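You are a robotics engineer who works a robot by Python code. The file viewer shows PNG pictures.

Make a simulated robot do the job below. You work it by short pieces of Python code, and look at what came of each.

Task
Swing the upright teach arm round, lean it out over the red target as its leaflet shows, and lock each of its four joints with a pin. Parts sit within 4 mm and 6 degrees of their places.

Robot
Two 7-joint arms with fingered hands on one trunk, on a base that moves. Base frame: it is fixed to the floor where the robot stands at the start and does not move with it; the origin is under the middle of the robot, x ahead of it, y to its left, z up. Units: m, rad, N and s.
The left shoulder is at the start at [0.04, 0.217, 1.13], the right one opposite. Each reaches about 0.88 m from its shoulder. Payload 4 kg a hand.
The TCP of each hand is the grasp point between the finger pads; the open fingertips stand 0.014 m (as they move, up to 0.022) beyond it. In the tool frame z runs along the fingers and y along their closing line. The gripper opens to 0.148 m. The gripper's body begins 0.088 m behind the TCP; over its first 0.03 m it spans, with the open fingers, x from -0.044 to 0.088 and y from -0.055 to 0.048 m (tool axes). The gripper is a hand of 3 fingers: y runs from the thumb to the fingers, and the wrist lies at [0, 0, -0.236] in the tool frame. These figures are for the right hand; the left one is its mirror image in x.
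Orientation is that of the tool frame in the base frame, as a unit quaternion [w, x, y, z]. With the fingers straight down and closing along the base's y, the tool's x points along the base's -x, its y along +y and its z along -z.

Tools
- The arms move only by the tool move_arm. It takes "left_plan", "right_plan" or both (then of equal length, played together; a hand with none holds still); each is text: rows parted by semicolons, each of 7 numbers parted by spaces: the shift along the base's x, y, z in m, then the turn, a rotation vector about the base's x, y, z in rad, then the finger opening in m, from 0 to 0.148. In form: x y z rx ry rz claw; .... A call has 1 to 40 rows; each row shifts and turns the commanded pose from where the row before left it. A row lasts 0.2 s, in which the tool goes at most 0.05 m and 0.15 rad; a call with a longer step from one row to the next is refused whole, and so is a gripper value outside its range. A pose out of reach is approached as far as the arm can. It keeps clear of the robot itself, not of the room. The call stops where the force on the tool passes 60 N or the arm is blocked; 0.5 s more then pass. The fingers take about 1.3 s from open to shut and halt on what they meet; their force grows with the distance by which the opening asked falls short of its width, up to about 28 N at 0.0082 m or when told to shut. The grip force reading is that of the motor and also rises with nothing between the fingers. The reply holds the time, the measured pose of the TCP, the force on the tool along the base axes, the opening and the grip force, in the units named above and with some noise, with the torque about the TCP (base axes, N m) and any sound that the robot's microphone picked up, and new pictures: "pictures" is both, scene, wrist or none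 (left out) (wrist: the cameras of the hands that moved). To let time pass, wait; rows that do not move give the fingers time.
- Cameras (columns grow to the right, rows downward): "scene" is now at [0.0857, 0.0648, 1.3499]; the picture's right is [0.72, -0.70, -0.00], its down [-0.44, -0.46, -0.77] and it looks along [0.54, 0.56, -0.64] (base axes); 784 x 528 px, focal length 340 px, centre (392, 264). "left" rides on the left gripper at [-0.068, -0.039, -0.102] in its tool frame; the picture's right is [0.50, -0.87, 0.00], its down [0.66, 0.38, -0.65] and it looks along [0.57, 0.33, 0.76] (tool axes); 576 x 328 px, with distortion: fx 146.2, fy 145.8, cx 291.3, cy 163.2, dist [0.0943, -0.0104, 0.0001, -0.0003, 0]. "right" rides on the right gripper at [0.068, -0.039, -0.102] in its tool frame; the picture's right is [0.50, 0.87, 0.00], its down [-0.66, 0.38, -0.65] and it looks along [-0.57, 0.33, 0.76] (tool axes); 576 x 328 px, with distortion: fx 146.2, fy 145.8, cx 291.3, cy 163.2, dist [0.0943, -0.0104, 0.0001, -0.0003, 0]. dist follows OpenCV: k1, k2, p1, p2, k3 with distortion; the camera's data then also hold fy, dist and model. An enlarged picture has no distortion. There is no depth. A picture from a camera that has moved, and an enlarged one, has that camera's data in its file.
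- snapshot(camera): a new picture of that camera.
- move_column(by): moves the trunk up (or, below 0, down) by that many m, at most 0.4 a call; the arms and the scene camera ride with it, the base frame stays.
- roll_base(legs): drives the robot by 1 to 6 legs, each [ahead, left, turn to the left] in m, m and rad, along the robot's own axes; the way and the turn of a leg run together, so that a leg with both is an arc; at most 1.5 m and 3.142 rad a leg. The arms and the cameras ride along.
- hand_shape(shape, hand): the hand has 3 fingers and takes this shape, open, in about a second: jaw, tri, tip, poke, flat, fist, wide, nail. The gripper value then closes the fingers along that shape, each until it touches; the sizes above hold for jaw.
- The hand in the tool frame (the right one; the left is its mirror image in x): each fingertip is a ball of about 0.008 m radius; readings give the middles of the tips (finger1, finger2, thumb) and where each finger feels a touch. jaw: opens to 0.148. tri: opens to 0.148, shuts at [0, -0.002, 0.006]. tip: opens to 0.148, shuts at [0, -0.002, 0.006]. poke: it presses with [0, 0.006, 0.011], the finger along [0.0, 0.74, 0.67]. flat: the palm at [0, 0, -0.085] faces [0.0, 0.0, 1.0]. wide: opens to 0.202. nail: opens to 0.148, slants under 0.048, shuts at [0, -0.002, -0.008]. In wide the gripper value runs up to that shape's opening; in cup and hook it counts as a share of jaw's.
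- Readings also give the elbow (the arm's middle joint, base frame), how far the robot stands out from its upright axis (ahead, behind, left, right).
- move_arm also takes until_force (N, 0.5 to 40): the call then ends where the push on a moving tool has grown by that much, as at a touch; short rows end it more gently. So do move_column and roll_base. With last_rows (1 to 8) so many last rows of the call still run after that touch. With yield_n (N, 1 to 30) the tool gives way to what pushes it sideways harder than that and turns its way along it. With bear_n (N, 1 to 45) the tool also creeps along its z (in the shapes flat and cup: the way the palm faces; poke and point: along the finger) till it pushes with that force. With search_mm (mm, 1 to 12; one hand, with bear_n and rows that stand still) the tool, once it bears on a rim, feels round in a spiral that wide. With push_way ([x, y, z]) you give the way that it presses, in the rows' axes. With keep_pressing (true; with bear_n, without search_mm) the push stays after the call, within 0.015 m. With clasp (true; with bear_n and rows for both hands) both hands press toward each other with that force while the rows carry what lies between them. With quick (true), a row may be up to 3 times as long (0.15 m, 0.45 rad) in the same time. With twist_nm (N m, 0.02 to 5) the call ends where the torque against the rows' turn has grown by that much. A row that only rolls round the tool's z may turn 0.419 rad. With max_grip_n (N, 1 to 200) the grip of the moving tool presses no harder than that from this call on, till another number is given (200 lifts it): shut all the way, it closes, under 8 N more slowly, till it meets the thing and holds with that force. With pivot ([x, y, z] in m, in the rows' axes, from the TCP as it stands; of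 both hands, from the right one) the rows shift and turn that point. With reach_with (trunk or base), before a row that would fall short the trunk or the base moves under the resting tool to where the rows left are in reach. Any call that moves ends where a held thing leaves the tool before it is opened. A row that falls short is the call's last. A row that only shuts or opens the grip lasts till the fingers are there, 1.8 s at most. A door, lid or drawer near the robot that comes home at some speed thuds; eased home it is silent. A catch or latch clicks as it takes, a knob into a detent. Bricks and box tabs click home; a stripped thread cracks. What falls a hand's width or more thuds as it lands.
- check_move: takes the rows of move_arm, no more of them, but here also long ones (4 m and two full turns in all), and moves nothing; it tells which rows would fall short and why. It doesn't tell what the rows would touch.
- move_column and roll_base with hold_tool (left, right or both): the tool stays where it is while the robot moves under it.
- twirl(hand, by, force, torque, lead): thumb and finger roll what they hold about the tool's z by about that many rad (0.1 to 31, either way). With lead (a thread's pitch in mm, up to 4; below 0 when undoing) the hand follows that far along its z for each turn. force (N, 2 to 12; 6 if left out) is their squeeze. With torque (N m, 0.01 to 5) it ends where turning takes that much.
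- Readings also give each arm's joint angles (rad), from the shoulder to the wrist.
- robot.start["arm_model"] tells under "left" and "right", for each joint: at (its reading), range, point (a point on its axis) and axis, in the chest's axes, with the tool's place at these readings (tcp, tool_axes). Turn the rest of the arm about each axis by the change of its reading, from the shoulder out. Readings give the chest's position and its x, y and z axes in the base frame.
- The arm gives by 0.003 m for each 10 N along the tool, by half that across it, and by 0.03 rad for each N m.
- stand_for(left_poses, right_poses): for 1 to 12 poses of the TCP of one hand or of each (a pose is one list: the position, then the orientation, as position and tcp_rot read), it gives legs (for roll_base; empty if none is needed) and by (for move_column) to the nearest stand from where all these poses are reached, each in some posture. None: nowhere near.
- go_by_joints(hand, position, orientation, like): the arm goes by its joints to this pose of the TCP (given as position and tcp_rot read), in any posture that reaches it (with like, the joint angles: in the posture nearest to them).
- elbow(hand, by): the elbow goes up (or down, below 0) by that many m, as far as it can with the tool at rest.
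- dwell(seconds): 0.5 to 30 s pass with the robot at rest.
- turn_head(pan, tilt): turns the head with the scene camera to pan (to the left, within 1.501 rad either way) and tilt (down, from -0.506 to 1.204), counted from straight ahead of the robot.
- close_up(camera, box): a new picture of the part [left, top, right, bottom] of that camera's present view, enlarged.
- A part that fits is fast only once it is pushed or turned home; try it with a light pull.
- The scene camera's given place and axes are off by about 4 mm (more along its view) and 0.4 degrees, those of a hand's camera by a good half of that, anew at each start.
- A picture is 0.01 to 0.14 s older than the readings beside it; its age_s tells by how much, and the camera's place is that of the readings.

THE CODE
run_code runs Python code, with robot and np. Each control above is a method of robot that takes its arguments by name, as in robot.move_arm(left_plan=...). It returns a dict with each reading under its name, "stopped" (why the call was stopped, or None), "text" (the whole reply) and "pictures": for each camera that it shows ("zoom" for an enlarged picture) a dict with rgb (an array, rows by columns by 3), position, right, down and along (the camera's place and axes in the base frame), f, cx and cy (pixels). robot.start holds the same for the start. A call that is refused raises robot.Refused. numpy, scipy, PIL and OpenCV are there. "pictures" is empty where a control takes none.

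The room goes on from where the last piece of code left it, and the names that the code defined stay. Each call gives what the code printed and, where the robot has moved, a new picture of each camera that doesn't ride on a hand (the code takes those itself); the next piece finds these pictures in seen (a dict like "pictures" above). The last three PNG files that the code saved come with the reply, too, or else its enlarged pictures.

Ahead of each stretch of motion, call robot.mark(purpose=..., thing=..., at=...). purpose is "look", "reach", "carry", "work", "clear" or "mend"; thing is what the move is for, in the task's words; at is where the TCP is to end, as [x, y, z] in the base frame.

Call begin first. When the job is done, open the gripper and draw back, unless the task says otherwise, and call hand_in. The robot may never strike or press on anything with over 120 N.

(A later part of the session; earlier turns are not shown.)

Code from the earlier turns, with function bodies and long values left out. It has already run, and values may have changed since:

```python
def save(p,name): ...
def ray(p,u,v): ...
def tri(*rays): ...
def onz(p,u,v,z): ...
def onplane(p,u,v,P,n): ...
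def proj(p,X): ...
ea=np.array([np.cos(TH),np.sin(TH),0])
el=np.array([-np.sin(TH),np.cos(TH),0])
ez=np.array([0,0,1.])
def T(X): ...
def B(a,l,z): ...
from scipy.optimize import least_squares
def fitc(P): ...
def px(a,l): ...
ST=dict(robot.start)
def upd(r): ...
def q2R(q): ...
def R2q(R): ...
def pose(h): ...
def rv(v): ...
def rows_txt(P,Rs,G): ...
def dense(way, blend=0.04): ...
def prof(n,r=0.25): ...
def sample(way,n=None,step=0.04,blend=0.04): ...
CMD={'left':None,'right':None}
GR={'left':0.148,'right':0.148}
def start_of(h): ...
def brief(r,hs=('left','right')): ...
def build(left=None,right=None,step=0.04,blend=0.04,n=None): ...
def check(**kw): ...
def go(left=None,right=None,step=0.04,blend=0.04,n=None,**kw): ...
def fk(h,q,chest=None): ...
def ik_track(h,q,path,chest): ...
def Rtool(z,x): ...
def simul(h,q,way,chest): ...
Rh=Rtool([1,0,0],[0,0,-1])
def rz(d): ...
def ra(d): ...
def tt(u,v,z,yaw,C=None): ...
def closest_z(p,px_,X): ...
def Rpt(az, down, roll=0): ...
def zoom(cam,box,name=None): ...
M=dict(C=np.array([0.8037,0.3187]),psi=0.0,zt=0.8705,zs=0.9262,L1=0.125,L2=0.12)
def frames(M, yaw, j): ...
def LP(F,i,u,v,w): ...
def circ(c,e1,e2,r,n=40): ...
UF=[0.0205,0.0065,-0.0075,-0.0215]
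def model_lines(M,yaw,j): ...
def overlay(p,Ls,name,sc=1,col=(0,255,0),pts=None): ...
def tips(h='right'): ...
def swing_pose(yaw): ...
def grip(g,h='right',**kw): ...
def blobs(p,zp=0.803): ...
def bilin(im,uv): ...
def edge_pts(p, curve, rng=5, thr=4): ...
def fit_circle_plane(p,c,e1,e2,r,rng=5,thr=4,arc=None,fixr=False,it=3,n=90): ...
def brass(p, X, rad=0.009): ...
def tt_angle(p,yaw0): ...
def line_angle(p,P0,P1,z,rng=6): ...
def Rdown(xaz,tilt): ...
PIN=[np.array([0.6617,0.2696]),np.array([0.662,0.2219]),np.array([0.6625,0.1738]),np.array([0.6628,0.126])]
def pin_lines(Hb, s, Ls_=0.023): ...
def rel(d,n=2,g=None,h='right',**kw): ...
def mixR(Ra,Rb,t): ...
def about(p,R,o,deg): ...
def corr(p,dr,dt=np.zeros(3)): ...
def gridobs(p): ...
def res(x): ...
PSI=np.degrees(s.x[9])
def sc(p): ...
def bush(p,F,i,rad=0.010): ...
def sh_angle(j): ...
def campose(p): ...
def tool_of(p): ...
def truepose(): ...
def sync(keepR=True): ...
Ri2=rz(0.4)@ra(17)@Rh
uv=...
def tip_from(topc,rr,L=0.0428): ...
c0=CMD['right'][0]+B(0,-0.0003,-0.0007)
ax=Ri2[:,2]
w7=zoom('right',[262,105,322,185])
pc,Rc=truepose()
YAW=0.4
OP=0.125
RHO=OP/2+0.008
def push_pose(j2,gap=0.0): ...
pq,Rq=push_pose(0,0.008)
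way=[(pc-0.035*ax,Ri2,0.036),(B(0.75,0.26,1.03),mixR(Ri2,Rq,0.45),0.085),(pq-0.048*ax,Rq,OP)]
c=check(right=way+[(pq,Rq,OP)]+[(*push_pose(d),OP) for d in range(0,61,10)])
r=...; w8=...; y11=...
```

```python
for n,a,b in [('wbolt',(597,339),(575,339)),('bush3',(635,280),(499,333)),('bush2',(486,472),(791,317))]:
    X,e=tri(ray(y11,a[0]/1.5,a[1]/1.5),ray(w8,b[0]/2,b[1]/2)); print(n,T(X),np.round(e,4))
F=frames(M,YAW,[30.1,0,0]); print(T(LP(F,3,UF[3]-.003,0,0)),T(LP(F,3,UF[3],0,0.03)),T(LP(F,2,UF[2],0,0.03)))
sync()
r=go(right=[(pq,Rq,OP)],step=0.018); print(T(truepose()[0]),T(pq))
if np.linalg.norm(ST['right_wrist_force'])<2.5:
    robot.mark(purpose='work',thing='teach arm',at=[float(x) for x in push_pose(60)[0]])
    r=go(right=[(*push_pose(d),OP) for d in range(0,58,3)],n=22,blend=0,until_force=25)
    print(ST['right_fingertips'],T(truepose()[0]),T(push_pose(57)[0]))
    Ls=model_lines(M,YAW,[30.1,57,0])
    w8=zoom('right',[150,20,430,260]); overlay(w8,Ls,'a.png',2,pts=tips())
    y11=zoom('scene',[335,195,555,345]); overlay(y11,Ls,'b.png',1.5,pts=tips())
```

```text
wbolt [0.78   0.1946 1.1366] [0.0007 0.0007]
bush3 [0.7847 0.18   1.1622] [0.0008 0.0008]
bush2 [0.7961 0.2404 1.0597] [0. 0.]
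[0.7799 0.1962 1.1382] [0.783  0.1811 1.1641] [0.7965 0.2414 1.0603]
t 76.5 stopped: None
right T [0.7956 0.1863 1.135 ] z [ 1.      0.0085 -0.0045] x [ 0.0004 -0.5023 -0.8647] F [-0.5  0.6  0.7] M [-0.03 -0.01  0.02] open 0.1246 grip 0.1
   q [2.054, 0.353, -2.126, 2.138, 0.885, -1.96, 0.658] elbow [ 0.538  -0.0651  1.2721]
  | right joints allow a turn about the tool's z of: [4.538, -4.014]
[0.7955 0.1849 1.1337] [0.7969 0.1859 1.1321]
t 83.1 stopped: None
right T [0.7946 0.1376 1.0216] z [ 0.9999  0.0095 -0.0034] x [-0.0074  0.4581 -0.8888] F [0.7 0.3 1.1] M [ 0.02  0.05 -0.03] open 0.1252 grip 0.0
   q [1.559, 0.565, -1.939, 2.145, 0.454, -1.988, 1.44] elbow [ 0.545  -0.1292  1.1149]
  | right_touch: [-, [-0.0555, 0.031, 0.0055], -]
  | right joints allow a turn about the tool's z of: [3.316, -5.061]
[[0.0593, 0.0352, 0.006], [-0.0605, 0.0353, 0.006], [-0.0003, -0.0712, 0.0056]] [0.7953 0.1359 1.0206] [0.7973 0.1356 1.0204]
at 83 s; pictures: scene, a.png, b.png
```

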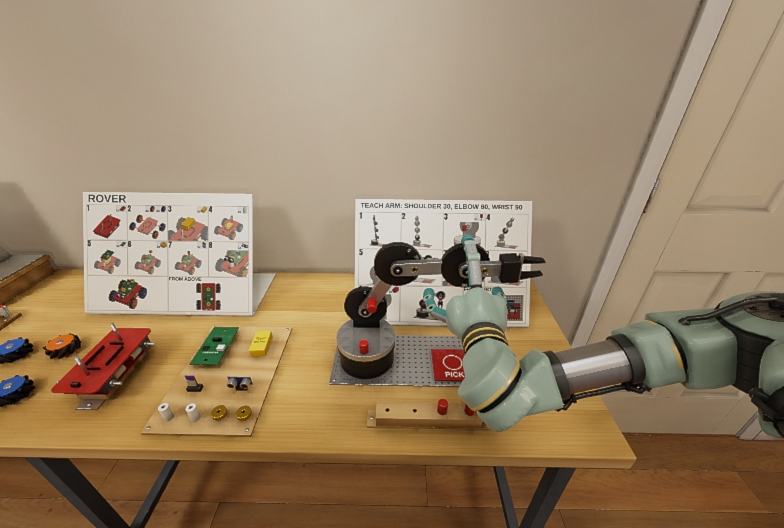

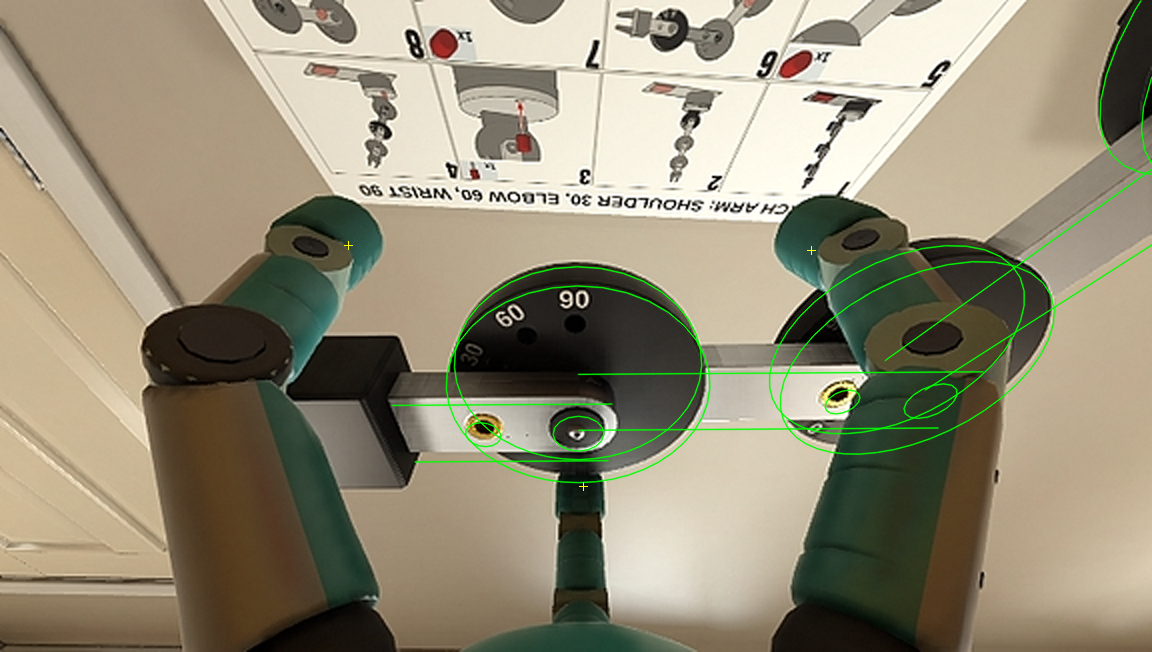

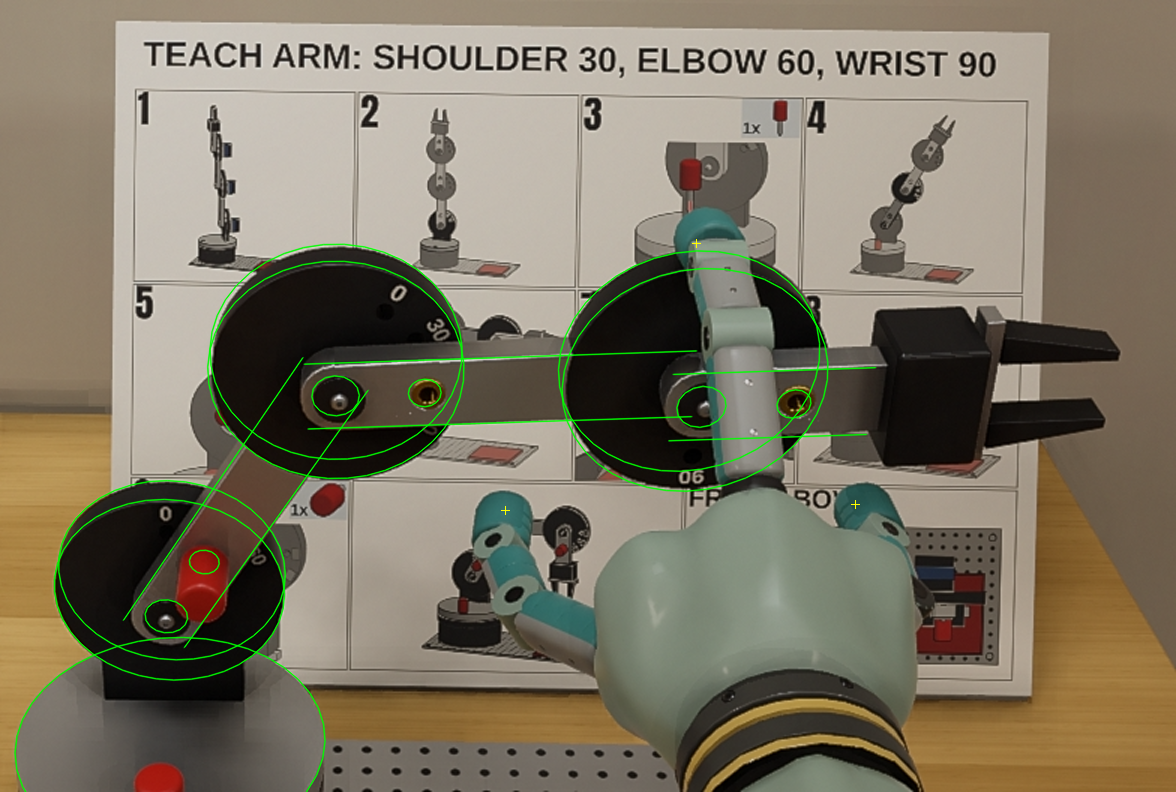

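```python
def edge_line(p,F,i,v,w0,w1,rng=5):
    P0,P1=LP(F,i,UF[i],v,w0),LP(F,i,UF[i],v,w1); E=edge_pts(p,np.linspace(P0,P1,40),rng)
    X=T(np.array([onplane(p,*e,P0,F[i][1][:,0]) for e in E])); d=T(F[i][1][:,2])[1:]; n_=np.array([-d[1],d[0]]); s_=(X[:,1:]-X[:,1:].mean(0))@d; t_=(X[:,1:]-X[:,1:].mean(0))@n_
    q=least_squares(lambda q:t_-q[0]-q[1]*s_,[0,0],loss='cauchy',f_scale=.0001,x_scale=[.001,.01]).x; dd=d+q[1]*n_
    return np.degrees(np.arctan2(-dd[0],dd[1])).round(2)
def el_angle(j2,name='a.png'):
    M2=dict(M); M2['C']=np.array([0.8037,0.3201]); M2['zs']=0.9235
    F=frames(M2,PSI,[30.1,j2,0]); y=sc(zoom('scene',[375,235,515,305],name))
    b2=[T(x) for x in bush(y,F,2)]; b3=[T(x) for x in bush(y,F,3)]; E_=T(F[2][0])
    c,r_,e,_=fit_circle_plane(y,LP(F,2,UF[2],0,0),el,ez,0.0095,rng=6); print('elbow hub',T(c),r_,E_)
    for k in (0,1): print(b2[k],b3[k],'b2-b3 %.2f'%np.degrees(np.arctan2(b2[k][1]-b3[k][1],b3[k][2]-b2[k][2])),'axis-b3 %.2f'%np.degrees(np.arctan2(E_[1]-b3[k][1],b3[k][2]-E_[2])),'hub-b3 %.2f'%np.degrees(np.arctan2(T(c)[1]-b3[k][1],b3[k][2]-T(c)[2])))
    print('edges',edge_line(y,F,2,-0.0125,0.005,0.075),edge_line(y,F,2,0.0125,0.005,0.075))
    return y
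y=el_angle(57)
```

```text
elbow hub [0.7969 0.2562 1.0299] 0.009201509058850045 [0.8044 0.2574 1.0316]
[0.7973 0.2262 1.033 ] [0.7847 0.1061 1.0412] b2-b3 86.10 axis-b3 86.40 hub-b3 85.72
[0.7973 0.2261 1.0323] [0.7847 0.106  1.0405] b2-b3 86.10 axis-b3 86.66 hub-b3 85.98
edges 85.81 86.91
at 83 s; pictures: a.png
```

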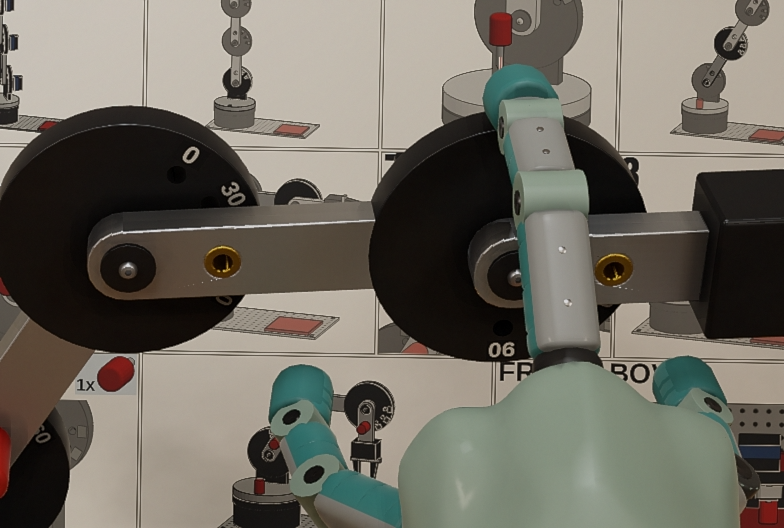

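```python
r=go(right=[(*push_pose(d),OP) for d in (59,60.7)],n=5,blend=0,until_force=25)
y=el_angle(60); print(T(truepose()[0]))
```

```text
t 84.5 stopped: None
right T [0.7944 0.1405 1.0145] z [ 0.9999  0.0104 -0.0055] x [-0.0101  0.5083 -0.8611] F [-0.5 -0.6  1.1] M [ 0.01 -0.04  0.  ] open 0.1254 grip 0.0
   q [1.527, 0.565, -1.918, 2.133, 0.431, -1.981, 1.478] elbow [ 0.5391 -0.128   1.1044]
  | right_touch: [-, [-0.0559, 0.0306, 0.0059], -]
  | right joints allow a turn about the tool's z of: [3.316, -5.061]
elbow hub [0.7969 0.2562 1.0299] 0.009209598292162476 [0.8044 0.2574 1.0316]
[0.7973 0.2262 1.0315] [0.7847 0.1057 1.0341] b2-b3 88.76 axis-b3 89.06 hub-b3 88.40
[0.7973 0.2261 1.0309] [0.7847 0.1056 1.0334] b2-b3 88.78 axis-b3 89.33 hub-b3 88.66
edges 88.53 89.4
[0.7968 0.1381 1.0137]
at 85 s; pictures: scene, a.png
```

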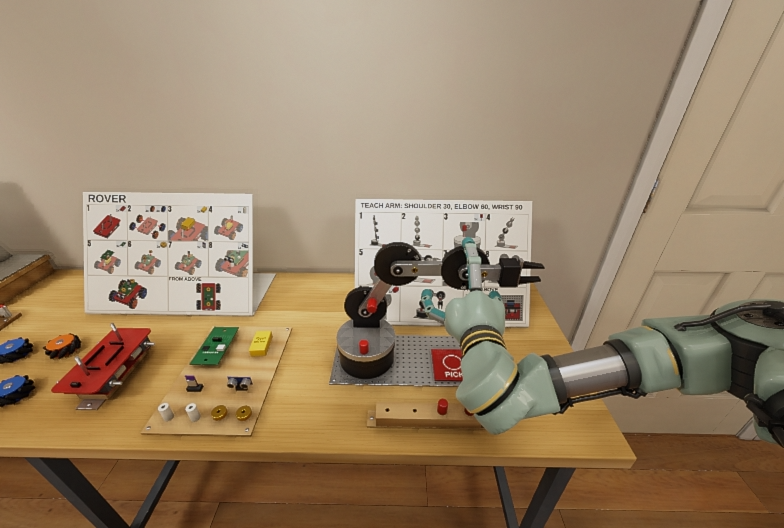

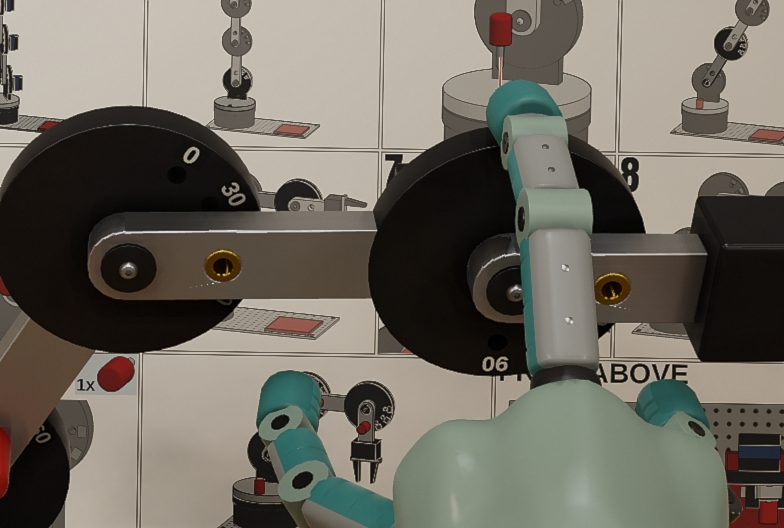

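```python
r=go(right=[(*push_pose(62.0),OP)],n=3,blend=0)
y=el_angle(60); print(T(truepose()[0]))
```

```text
t 85.5 stopped: None
right T [0.7972 0.1362 1.0101] z [0.9999 0.0111 0.0042] x [-0.0024  0.5336 -0.8457] F [-0.4  1.   0.8] M [-0.02 -0.04  0.02] open 0.125 grip 0.0
   q [1.513, 0.571, -1.922, 2.117, 0.394, -1.96, 1.499] elbow [ 0.5418 -0.1316  1.0984]
  | right_touch: [-, [-0.0542, 0.0323, 0.0059], -]
  | right joints allow a turn about the tool's z of: [3.316, -5.061]
elbow hub [0.7969 0.2561 1.0299] 0.009214954008027776 [0.8044 0.2574 1.0316]
[0.7973 0.2261 1.0302] [0.7847 0.1035 1.0278] b2-b3 91.11 axis-b3 91.43 hub-b3 90.79
[0.7973 0.226  1.0295] [0.7847 0.1036 1.0268] b2-b3 91.27 axis-b3 91.81 hub-b3 91.17
edges 90.32 91.13
[0.7994 0.1352 1.011 ]
at 85 s; pictures: scene, a.png
```

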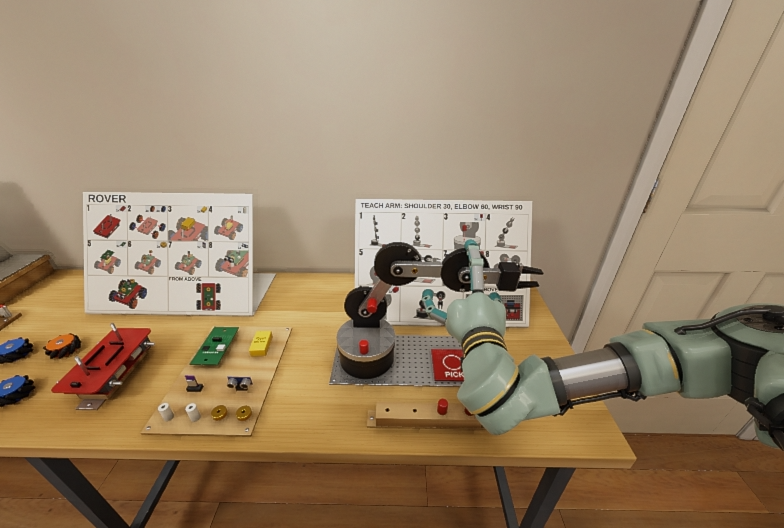

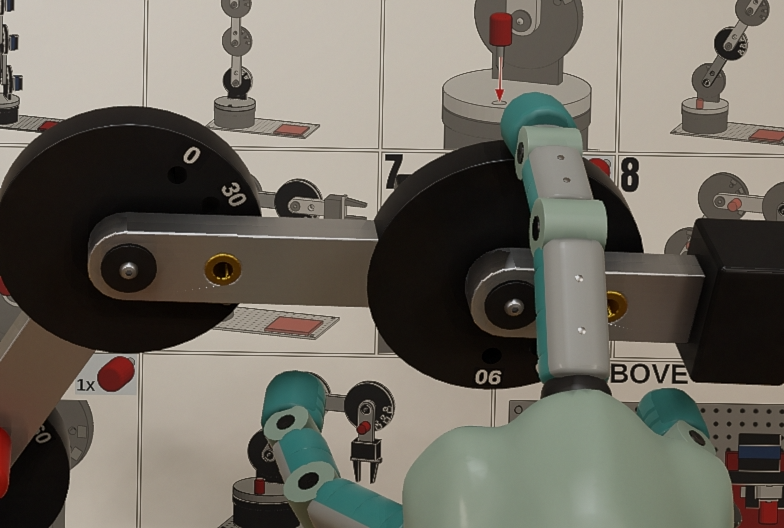

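```python
p_,R_=push_pose(62.0); up=R_@np.array([-0.866,0.5,0])
Rp3=Rdown(143,0); pp3=B(0.6627,0.1741,0.8503)
robot.mark(purpose='clear',thing='teach arm',at=[float(x) for x in p_+0.008*up-0.055*ax])
way=[(p_+0.008*up-0.004*ax,R_,OP),(p_+0.008*up-0.055*ax,R_,OP),(B(0.692,0.16,0.965),mixR(R_,Rp3,0.6),0.06),(pp3+0.045*ez,Rp3,0.036)]
c=check(right=way,blend=0.016)
if 'every row is in reach' in c['text']:
    r=go(right=way,step=0.04,blend=0.016)
    print(T(truepose()[0]))
    w2=zoom('right',[200,70,380,200]); overlay(w2,[circ(B(*P_,0.8505),ea,el,0.009) for P_ in PIN],'b.png',2,pts=tips())
    y=zoom('scene',[375,235,555,305],'a.png')
```

```text
every row is in reach
right fingertips at the last pose, as now bent (base frame): [[0.484, 0.478, 0.889], [0.602, 0.451, 0.89], [0.519, 0.361, 0.889]]
t 89.9 stopped: None
right T [0.6641 0.1728 0.8951] z [ 0.0062 -0.0013 -1.    ] x [-0.7994  0.6008 -0.0057] F [ 0.3 -0.3  0.3] M [-0.    0.01 -0.02] open 0.0355 grip 0.0
   q [1.532, 0.45, -1.504, 1.752, 2.194, -1.99, 1.054] elbow [ 0.5609 -0.0872  1.1198]
  | right joints allow a turn about the tool's z of: [2.618, -4.538]
[0.665  0.1711 0.8966]
at 90 s; pictures: scene, b.png, a.png
```

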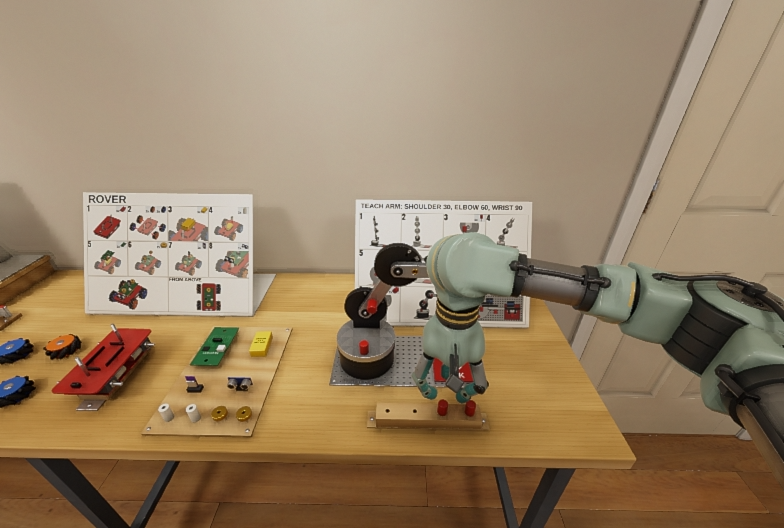

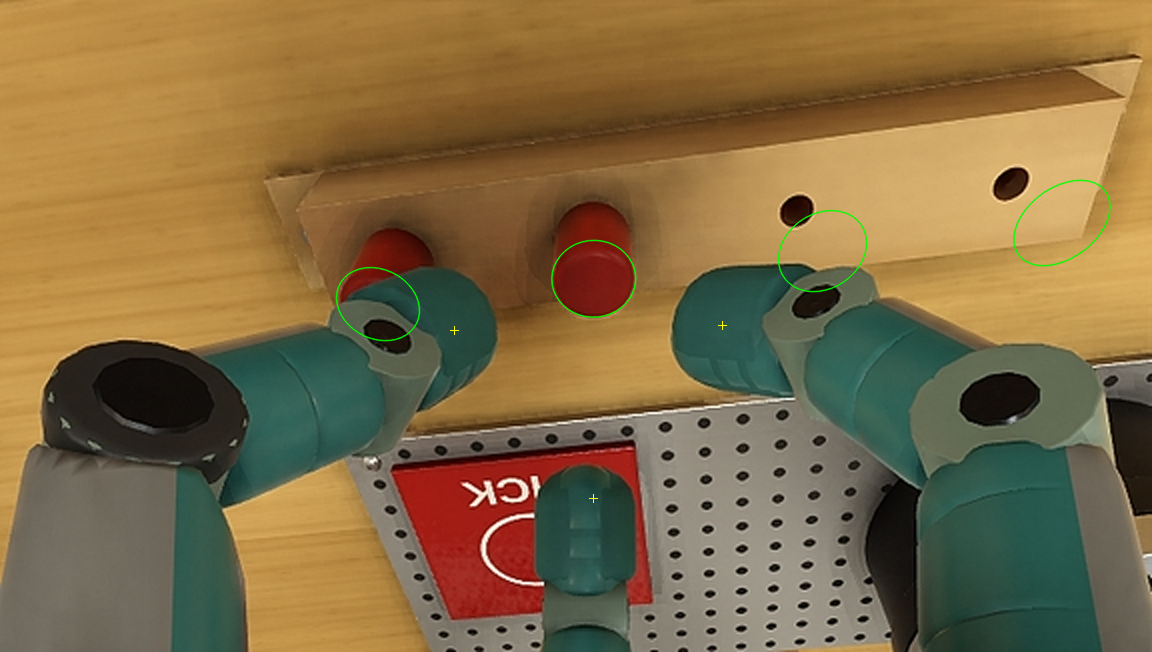

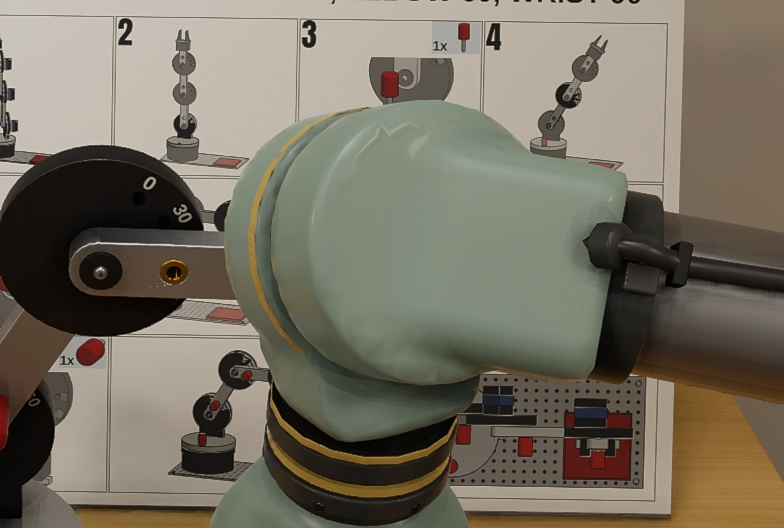

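```python
robot.mark(purpose='reach',thing='pin',at=[float(x) for x in pp3])
sync()
pp3=B(0.6623,0.1735,0.8503)
r=go(right=[(pp3+0.02*ez,Rp3,0.036),(pp3,Rp3,0.034)],step=0.018,blend=0.02)
print(T(truepose()[0]))
w3=zoom('right',[230,110,350,210]); overlay(w3,[circ(B(*PIN[2],z),ea,el,0.009) for z in (.8505,.8265)],'a.png',1,pts=tips())
if np.linalg.norm(ST['right_wrist_force'])<2.5 and np.linalg.norm(truepose()[0]-pp3)<0.0025:
    r=grip(0.0,max_grip_n=26)
    w4=zoom('right',[262,105,322,185]); overlay(w4,[],'b.png',2); print(T(truepose()[0]))
```

```text
t 91.1 stopped: None
right T [0.6616 0.1732 0.8498] z [ 0.0031 -0.0065 -1.    ] x [-0.7982  0.6024 -0.0064] F [-0.9  0.1 -0.2] M [-0.03  0.03  0.01] open 0.0347 grip 0.1
   q [1.426, 0.445, -1.496, 1.751, 2.077, -1.962, 1.038] elbow [ 0.5575 -0.0875  1.0839]
  | right joints allow a turn about the tool's z of: [2.618, -4.538]
[0.6619 0.1733 0.8507]
t 92.7 stopped: None
right T [0.6618 0.1752 0.8496] z [ 0.0052 -0.0031 -1.    ] x [-0.7982  0.6024 -0.006 ] F [ 1.1 -0.   0.1] M [ 0.01 -0.    0.03] open 0.0138 grip 26.5
   q [1.424, 0.447, -1.496, 1.751, 2.075, -1.962, 1.037] elbow [ 0.5589 -0.0878  1.0808]
  | left_mean force: [0.06, 0.1, 0.1]
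  | right_mean force: [0.19, -0.02, -0.04]
  | right_touch: [[0.0077, 0.0042, 0.0047], [-0.0074, 0.0051, 0.005], [0.0, -0.0081, 0.0051]]
  | right joints allow a turn about the tool's z of: [2.618, -4.538]
[[0.0122, 0.0065, 0.005], [-0.0111, 0.0062, 0.0046], [0.0002, -0.0127, 0.0049]]
[0.6634 0.173  0.8492]
at 93 s; pictures: scene, a.png, b.png
```

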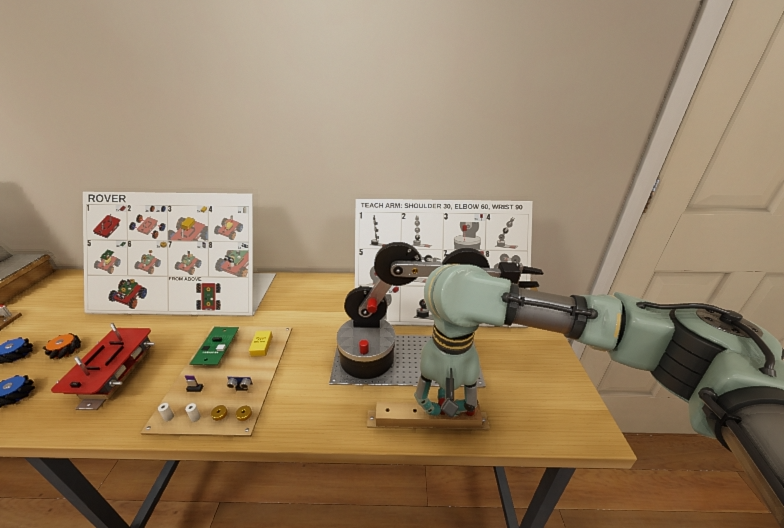

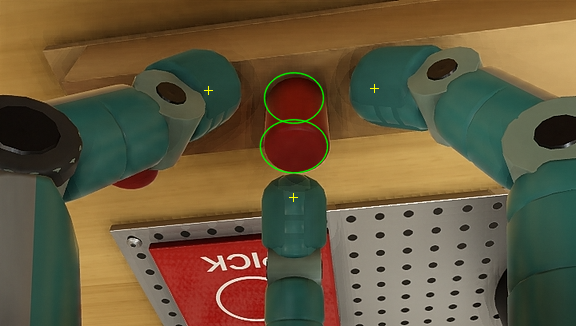

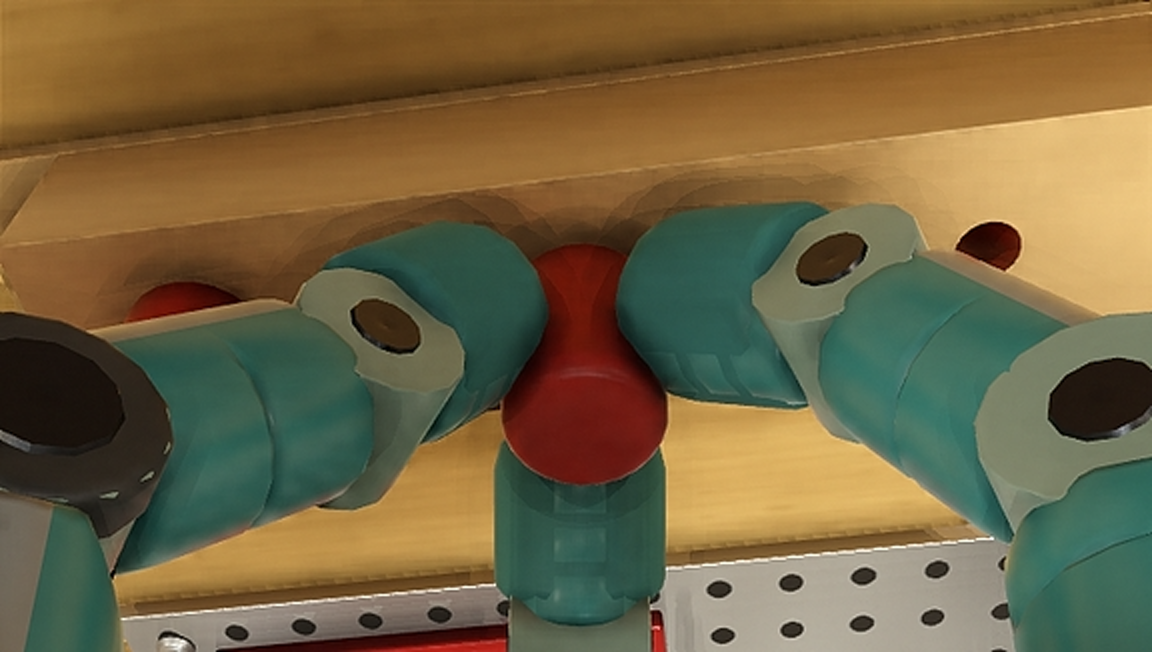

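```python
Ri3=rz(0.4)@ra(52)@Rh; ax=Ri3[:,2]
F=frames(M,0.4,[30.2,60.7,0]); h2=LP(F,2,UF[2],0,0.03)+B(0,-0.0006,-0.0007); print(T(h2))
phov=h2-ax*(0.044+0.012)
way=[(pp3+0.05*ez,Rp3,0.0),(B(0.685,0.205,0.985),mixR(Rp3,Ri3,0.62),0.0),(phov,Ri3,0.0)]
c=check(right=way+[(h2-ax*0.012,Ri3,0.0)])
if 'every row is in reach' in c['text']:
    robot.mark(purpose='carry',thing='pin',at=[float(x) for x in h2-ax*0.02])
    r=go(right=way,step=0.038,blend=0.03)
    print(T(truepose()[0]),T(phov),T(truepose()[1][:,2]))
    S=robot.snapshot(camera='scene')['pictures']['scene']; uv=proj(S,h2-0.025*ea)[0]
    y8=zoom('scene',[uv[0]-40,uv[1]-27,uv[0]+40,uv[1]+27],'b.png')
    w7=zoom('right',[262,105,322,185]); overlay(w7,[],'a.png',2)
    y=el_angle(60,'c.png')
```

```text
[0.7966 0.2257 1.0331]
every row is in reach
right fingertips at the last pose, as now bent (base frame): [[0.62, 0.544, 1.03], [0.628, 0.527, 1.044], [0.629, 0.525, 1.023]]
t 97.6 stopped: None
right T [0.7408 0.2264 1.0332] z [1.     0.0041 0.003 ] x [-0.0013  0.7886 -0.6149] F [0.3 0.6 0.8] M [ 0.02  0.   -0.02] open 0.0139 grip 26.0
   q [1.51, 0.302, -1.852, 2.199, 0.845, -2.522, 2.128] elbow [ 0.574  -0.0398  1.0962]
  | right_touch: [[0.0084, 0.0054, 0.0049], [-0.0068, 0.0048, 0.0052], [-0.0001, -0.0079, 0.0053]]
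  | right joints allow a turn about the tool's z of: [2.618, -5.934]
[0.7411 0.2251 1.0337] [0.7406 0.2253 1.0331] [1.     0.0049 0.004 ]
elbow hub [0.7969 0.256  1.0298] 0.00921284588513523 [0.8044 0.2574 1.0316]
[0.7973 0.226  1.0301] [0.7847 0.1057 1.027 ] b2-b3 91.48 axis-b3 91.77 hub-b3 91.10
[0.7973 0.2259 1.0294] [0.7847 0.1056 1.0263] b2-b3 91.46 axis-b3 92.02 hub-b3 91.35
edges 89.96 91.25
at 98 s; pictures: scene, b.png, a.png, c.png
```

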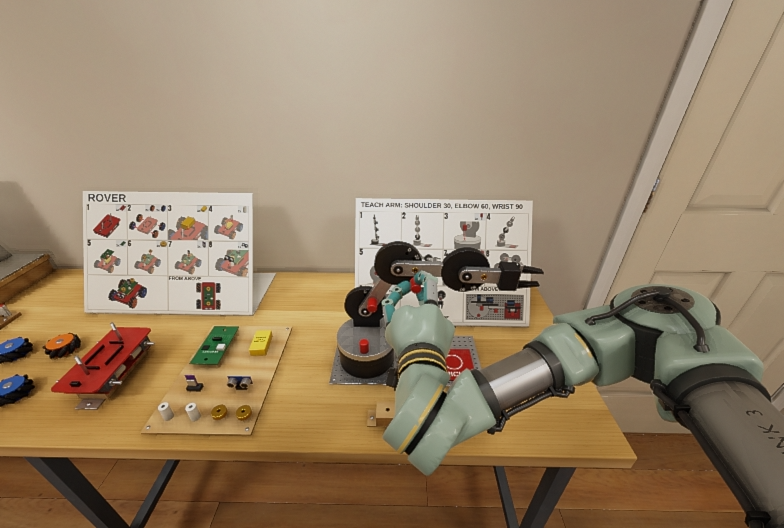

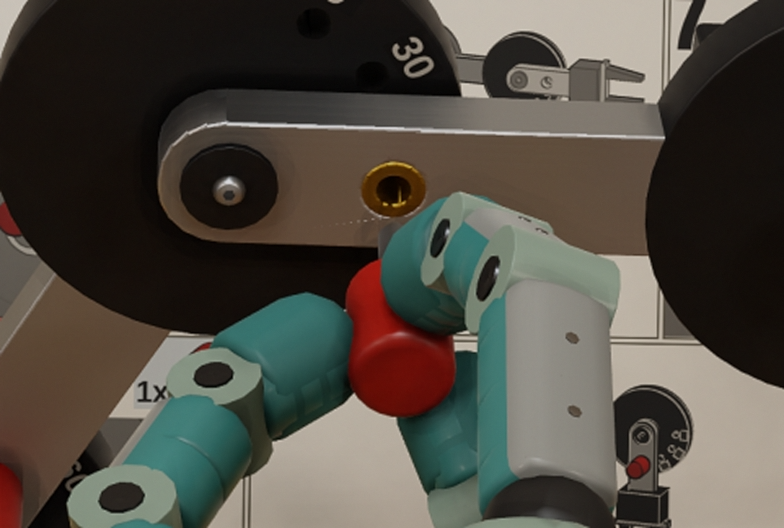

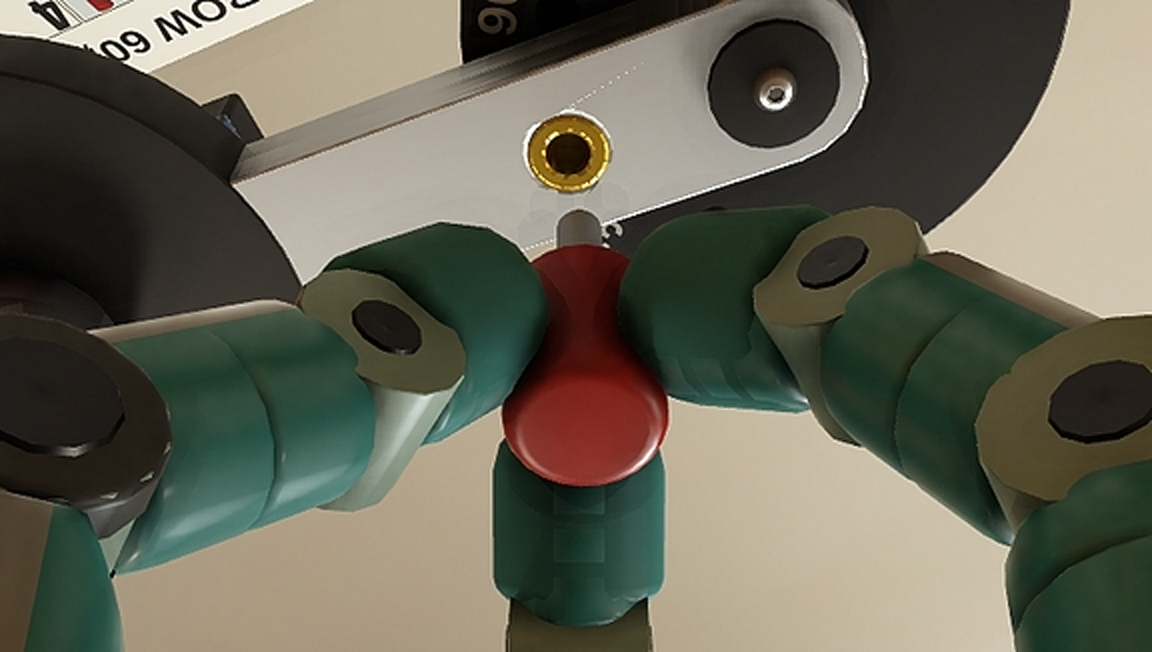

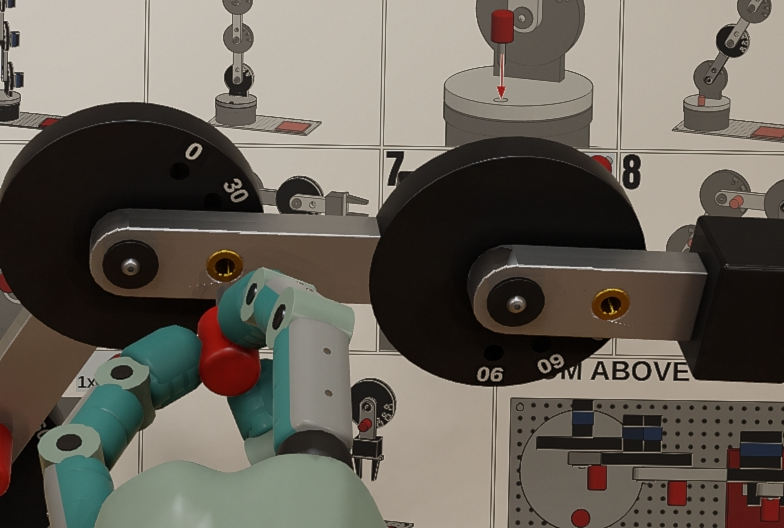

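```python
hole,e2_=tri(ray(y8,393,189),ray(w7,569/2,152/2)); topc,e3_=tri(ray(y8,402,379),ray(w7,586/2,429/2))
tipc=tip_from(topc,ray(w7,580/2,231/2)); s_=(tipc-topc)/np.linalg.norm(tipc-topc)
tip2,e4=tri(ray(y8,395,234),ray(w7,580/2,231/2))
print(T(hole),e2_,T(topc),e3_,T(tipc),T(s_),T(hole-tipc),T(hole-tip2),e4)
Lp=pin_lines(topc+0.024*s_,s_,0.022)
overlay(y8,Lp,'b.png',1.5); overlay(w7,Lp,'a.png',2)
```

```text
[0.7969 0.2255 1.0322] [0.0006281116267066098, 0.0006281116267063885] [0.7361 0.2263 1.0339] [0.000741926195497784, 0.0007419261954978146] [0.7789 0.2265 1.0349] [0.9997 0.0054 0.0252] [ 0.018  -0.001  -0.0027] [ 0.0185 -0.0004 -0.0024] [0.0006709742844752227, 0.0006709742844748843]
at 98 s; pictures: b.png, a.png
```

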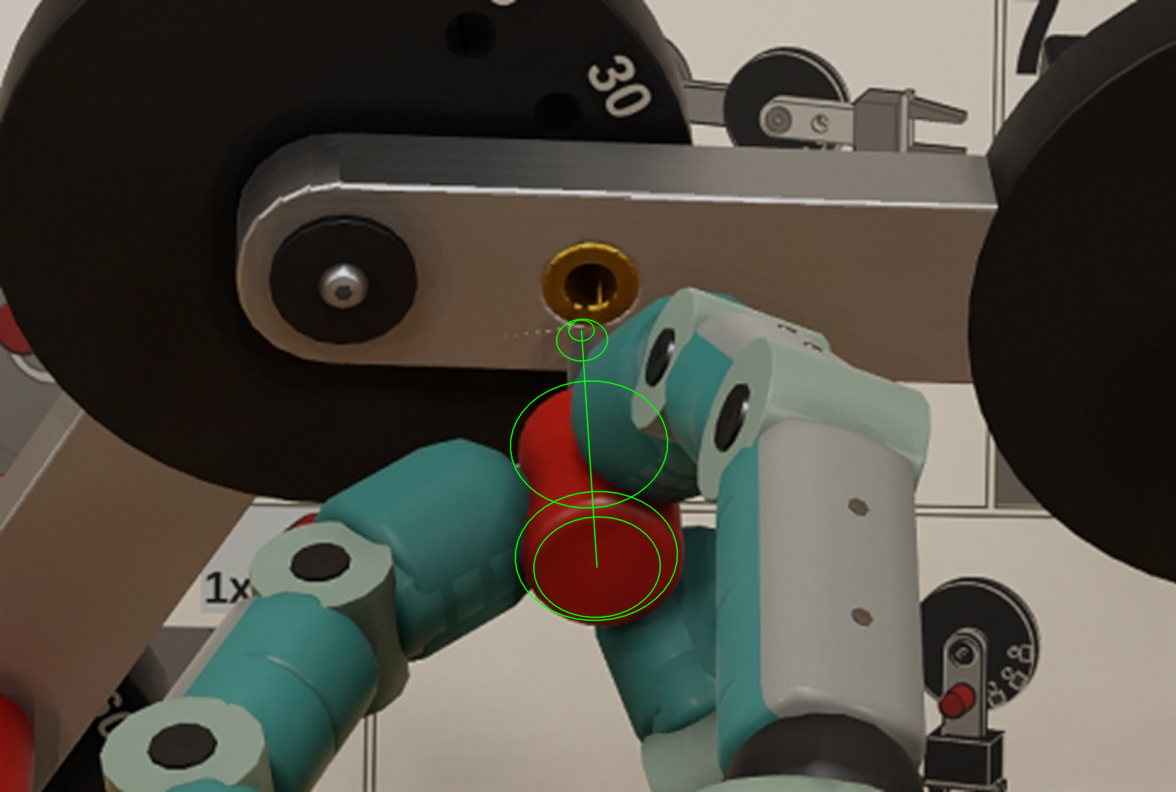

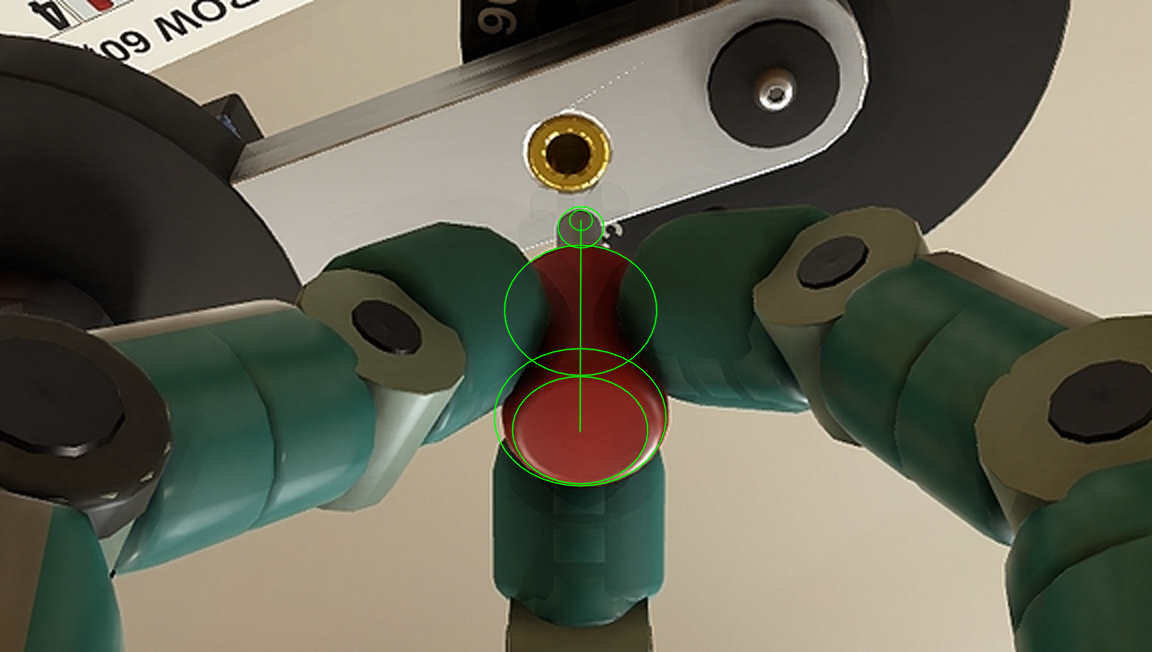

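```python
robot.mark(purpose='work',thing='pin',at=[float(x) for x in CMD['right'][0]+0.037*ax])
c0=CMD['right'][0]+B(0,-0.0006,-0.0018)
r=go(right=[(c0+0.0125*ax,Ri3,0.0)],n=4,blend=0); print(T(truepose()[0]))
y8=zoom('scene',[uv[0]-40,uv[1]-27,uv[0]+40,uv[1]+27],'b.png')
w7=zoom('right',[262,105,322,185]); overlay(w7,[],'a.png',2)
```

```text
t 98.7 stopped: None
right T [0.7523 0.2263 1.03  ] z [1.     0.0048 0.0053] x [-0.0006  0.7895 -0.6138] F [0.  0.  0.3] M [0.   0.01 0.01] open 0.0138 grip 26.3
   q [1.538, 0.302, -1.887, 2.161, 0.806, -2.44, 2.112] elbow [ 0.5746 -0.0412  1.1073]
  | right_touch: [[0.0079, 0.0049, 0.0043], [-0.0074, 0.0054, 0.0051], [-0.0001, -0.0077, 0.0055]]
  | right joints allow a turn about the tool's z of: [2.618, -5.76]
[0.7526 0.2242 1.0307]
at 99 s; pictures: scene, b.png, a.png
```

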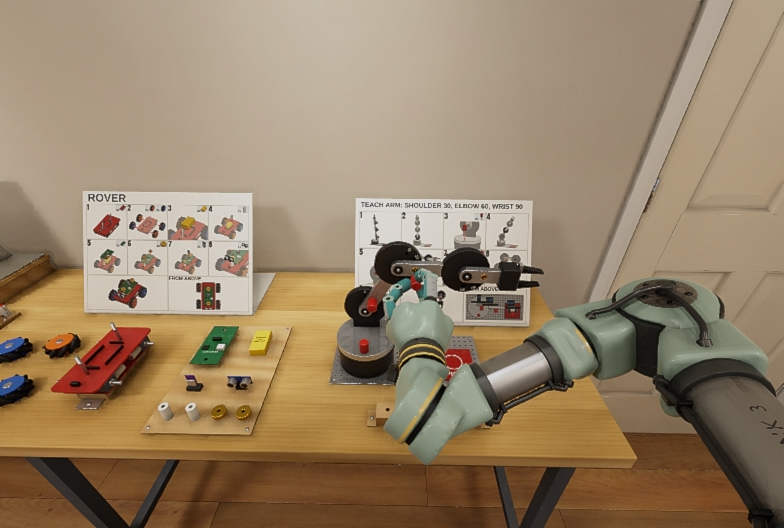

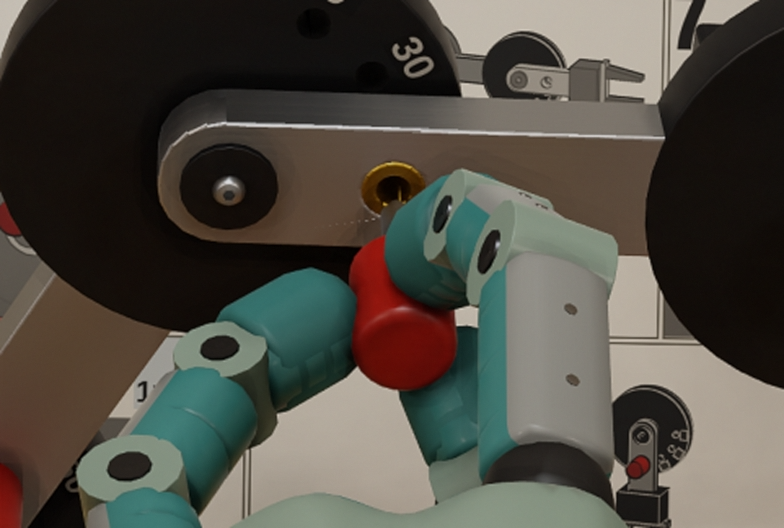

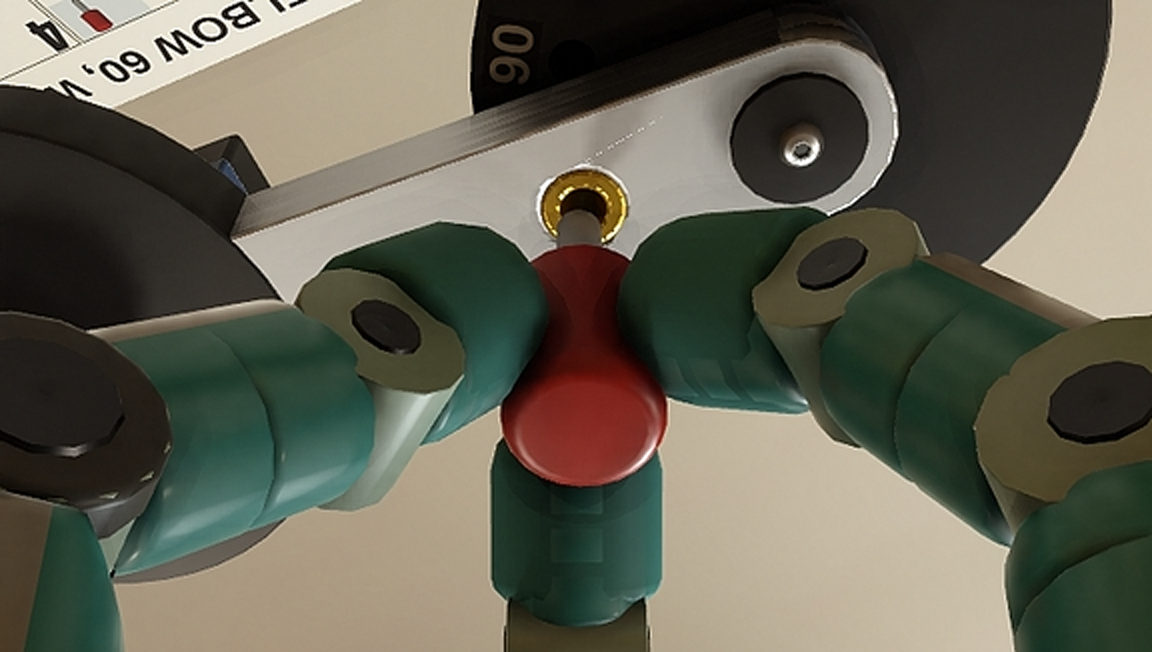

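```python
c0=CMD['right'][0]+B(0,0.0003,0.0012)
r=go(right=[(c0+0.003*ax,Ri3,0.0),(c0+0.018*ax,Ri3,0.0)],n=6,blend=0,until_force=7,max_grip_n=28)
print(T(truepose()[0]))
if r['stopped'] is None and abs(T(ST['right_wrist_force'])[0])<6:
    r=rel(0.02*ax,n=8,until_force=20); print(T(truepose()[0]))
y8=zoom('scene',[uv[0]-40,uv[1]-32,uv[0]+40,uv[1]+22],'b.png')
w7=zoom('right',[262,105,322,185]); overlay(w7,[],'a.png',2)
```

```text
t 100.4 stopped: None
right T [0.7705 0.2256 1.0317] z [1.     0.0054 0.0034] x [-0.0022  0.7877 -0.616 ] F [-2.3  0.8  0.6] M [0.02 0.   0.01] open 0.0142 grip 28.3
   q [1.592, 0.295, -1.937, 2.107, 0.773, -2.332, 2.1] elbow [ 0.5749 -0.0354  1.125 ]
  | right_touch: [[0.0081, 0.005, 0.0048], [-0.008, 0.0053, 0.0053], [0.0003, -0.0078, 0.0053]]
  | right joints allow a turn about the tool's z of: [2.618, -5.76]
[0.7697 0.2247 1.0328]
t 102.6 stopped: stopped in row 8 (right hand): the force on the tool changed by as much as was asked; the commanded pose now lies on the row's line, as far along as the tool got
right T [0.7755 0.2264 1.0308] z [0.9999 0.0125 0.0022] x [-0.0085  0.7882 -0.6153] F [-10.1  -1.3   0.2] M [ 0.02 -0.03 -0.01] open 0.016 grip 28.1
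   q [1.6, 0.298, -1.944, 2.082, 0.737, -2.269, 2.07] elbow [ 0.5745 -0.0382  1.124 ]
  | right_touch: [[0.0087, 0.0054, 0.0044], [-0.0079, 0.0052, 0.0047], [-0.0001, -0.0081, 0.0034]]
  | right joints allow a turn about the tool's z of: [2.618, -5.585]
  | stopped in row 8 (right hand): the force on the tool changed by as much as was asked; the commanded pose now lies on the row's line, as far along as the tool got
[0.7774 0.2252 1.0315]
at 103 s; pictures: scene, b.png, a.png
```

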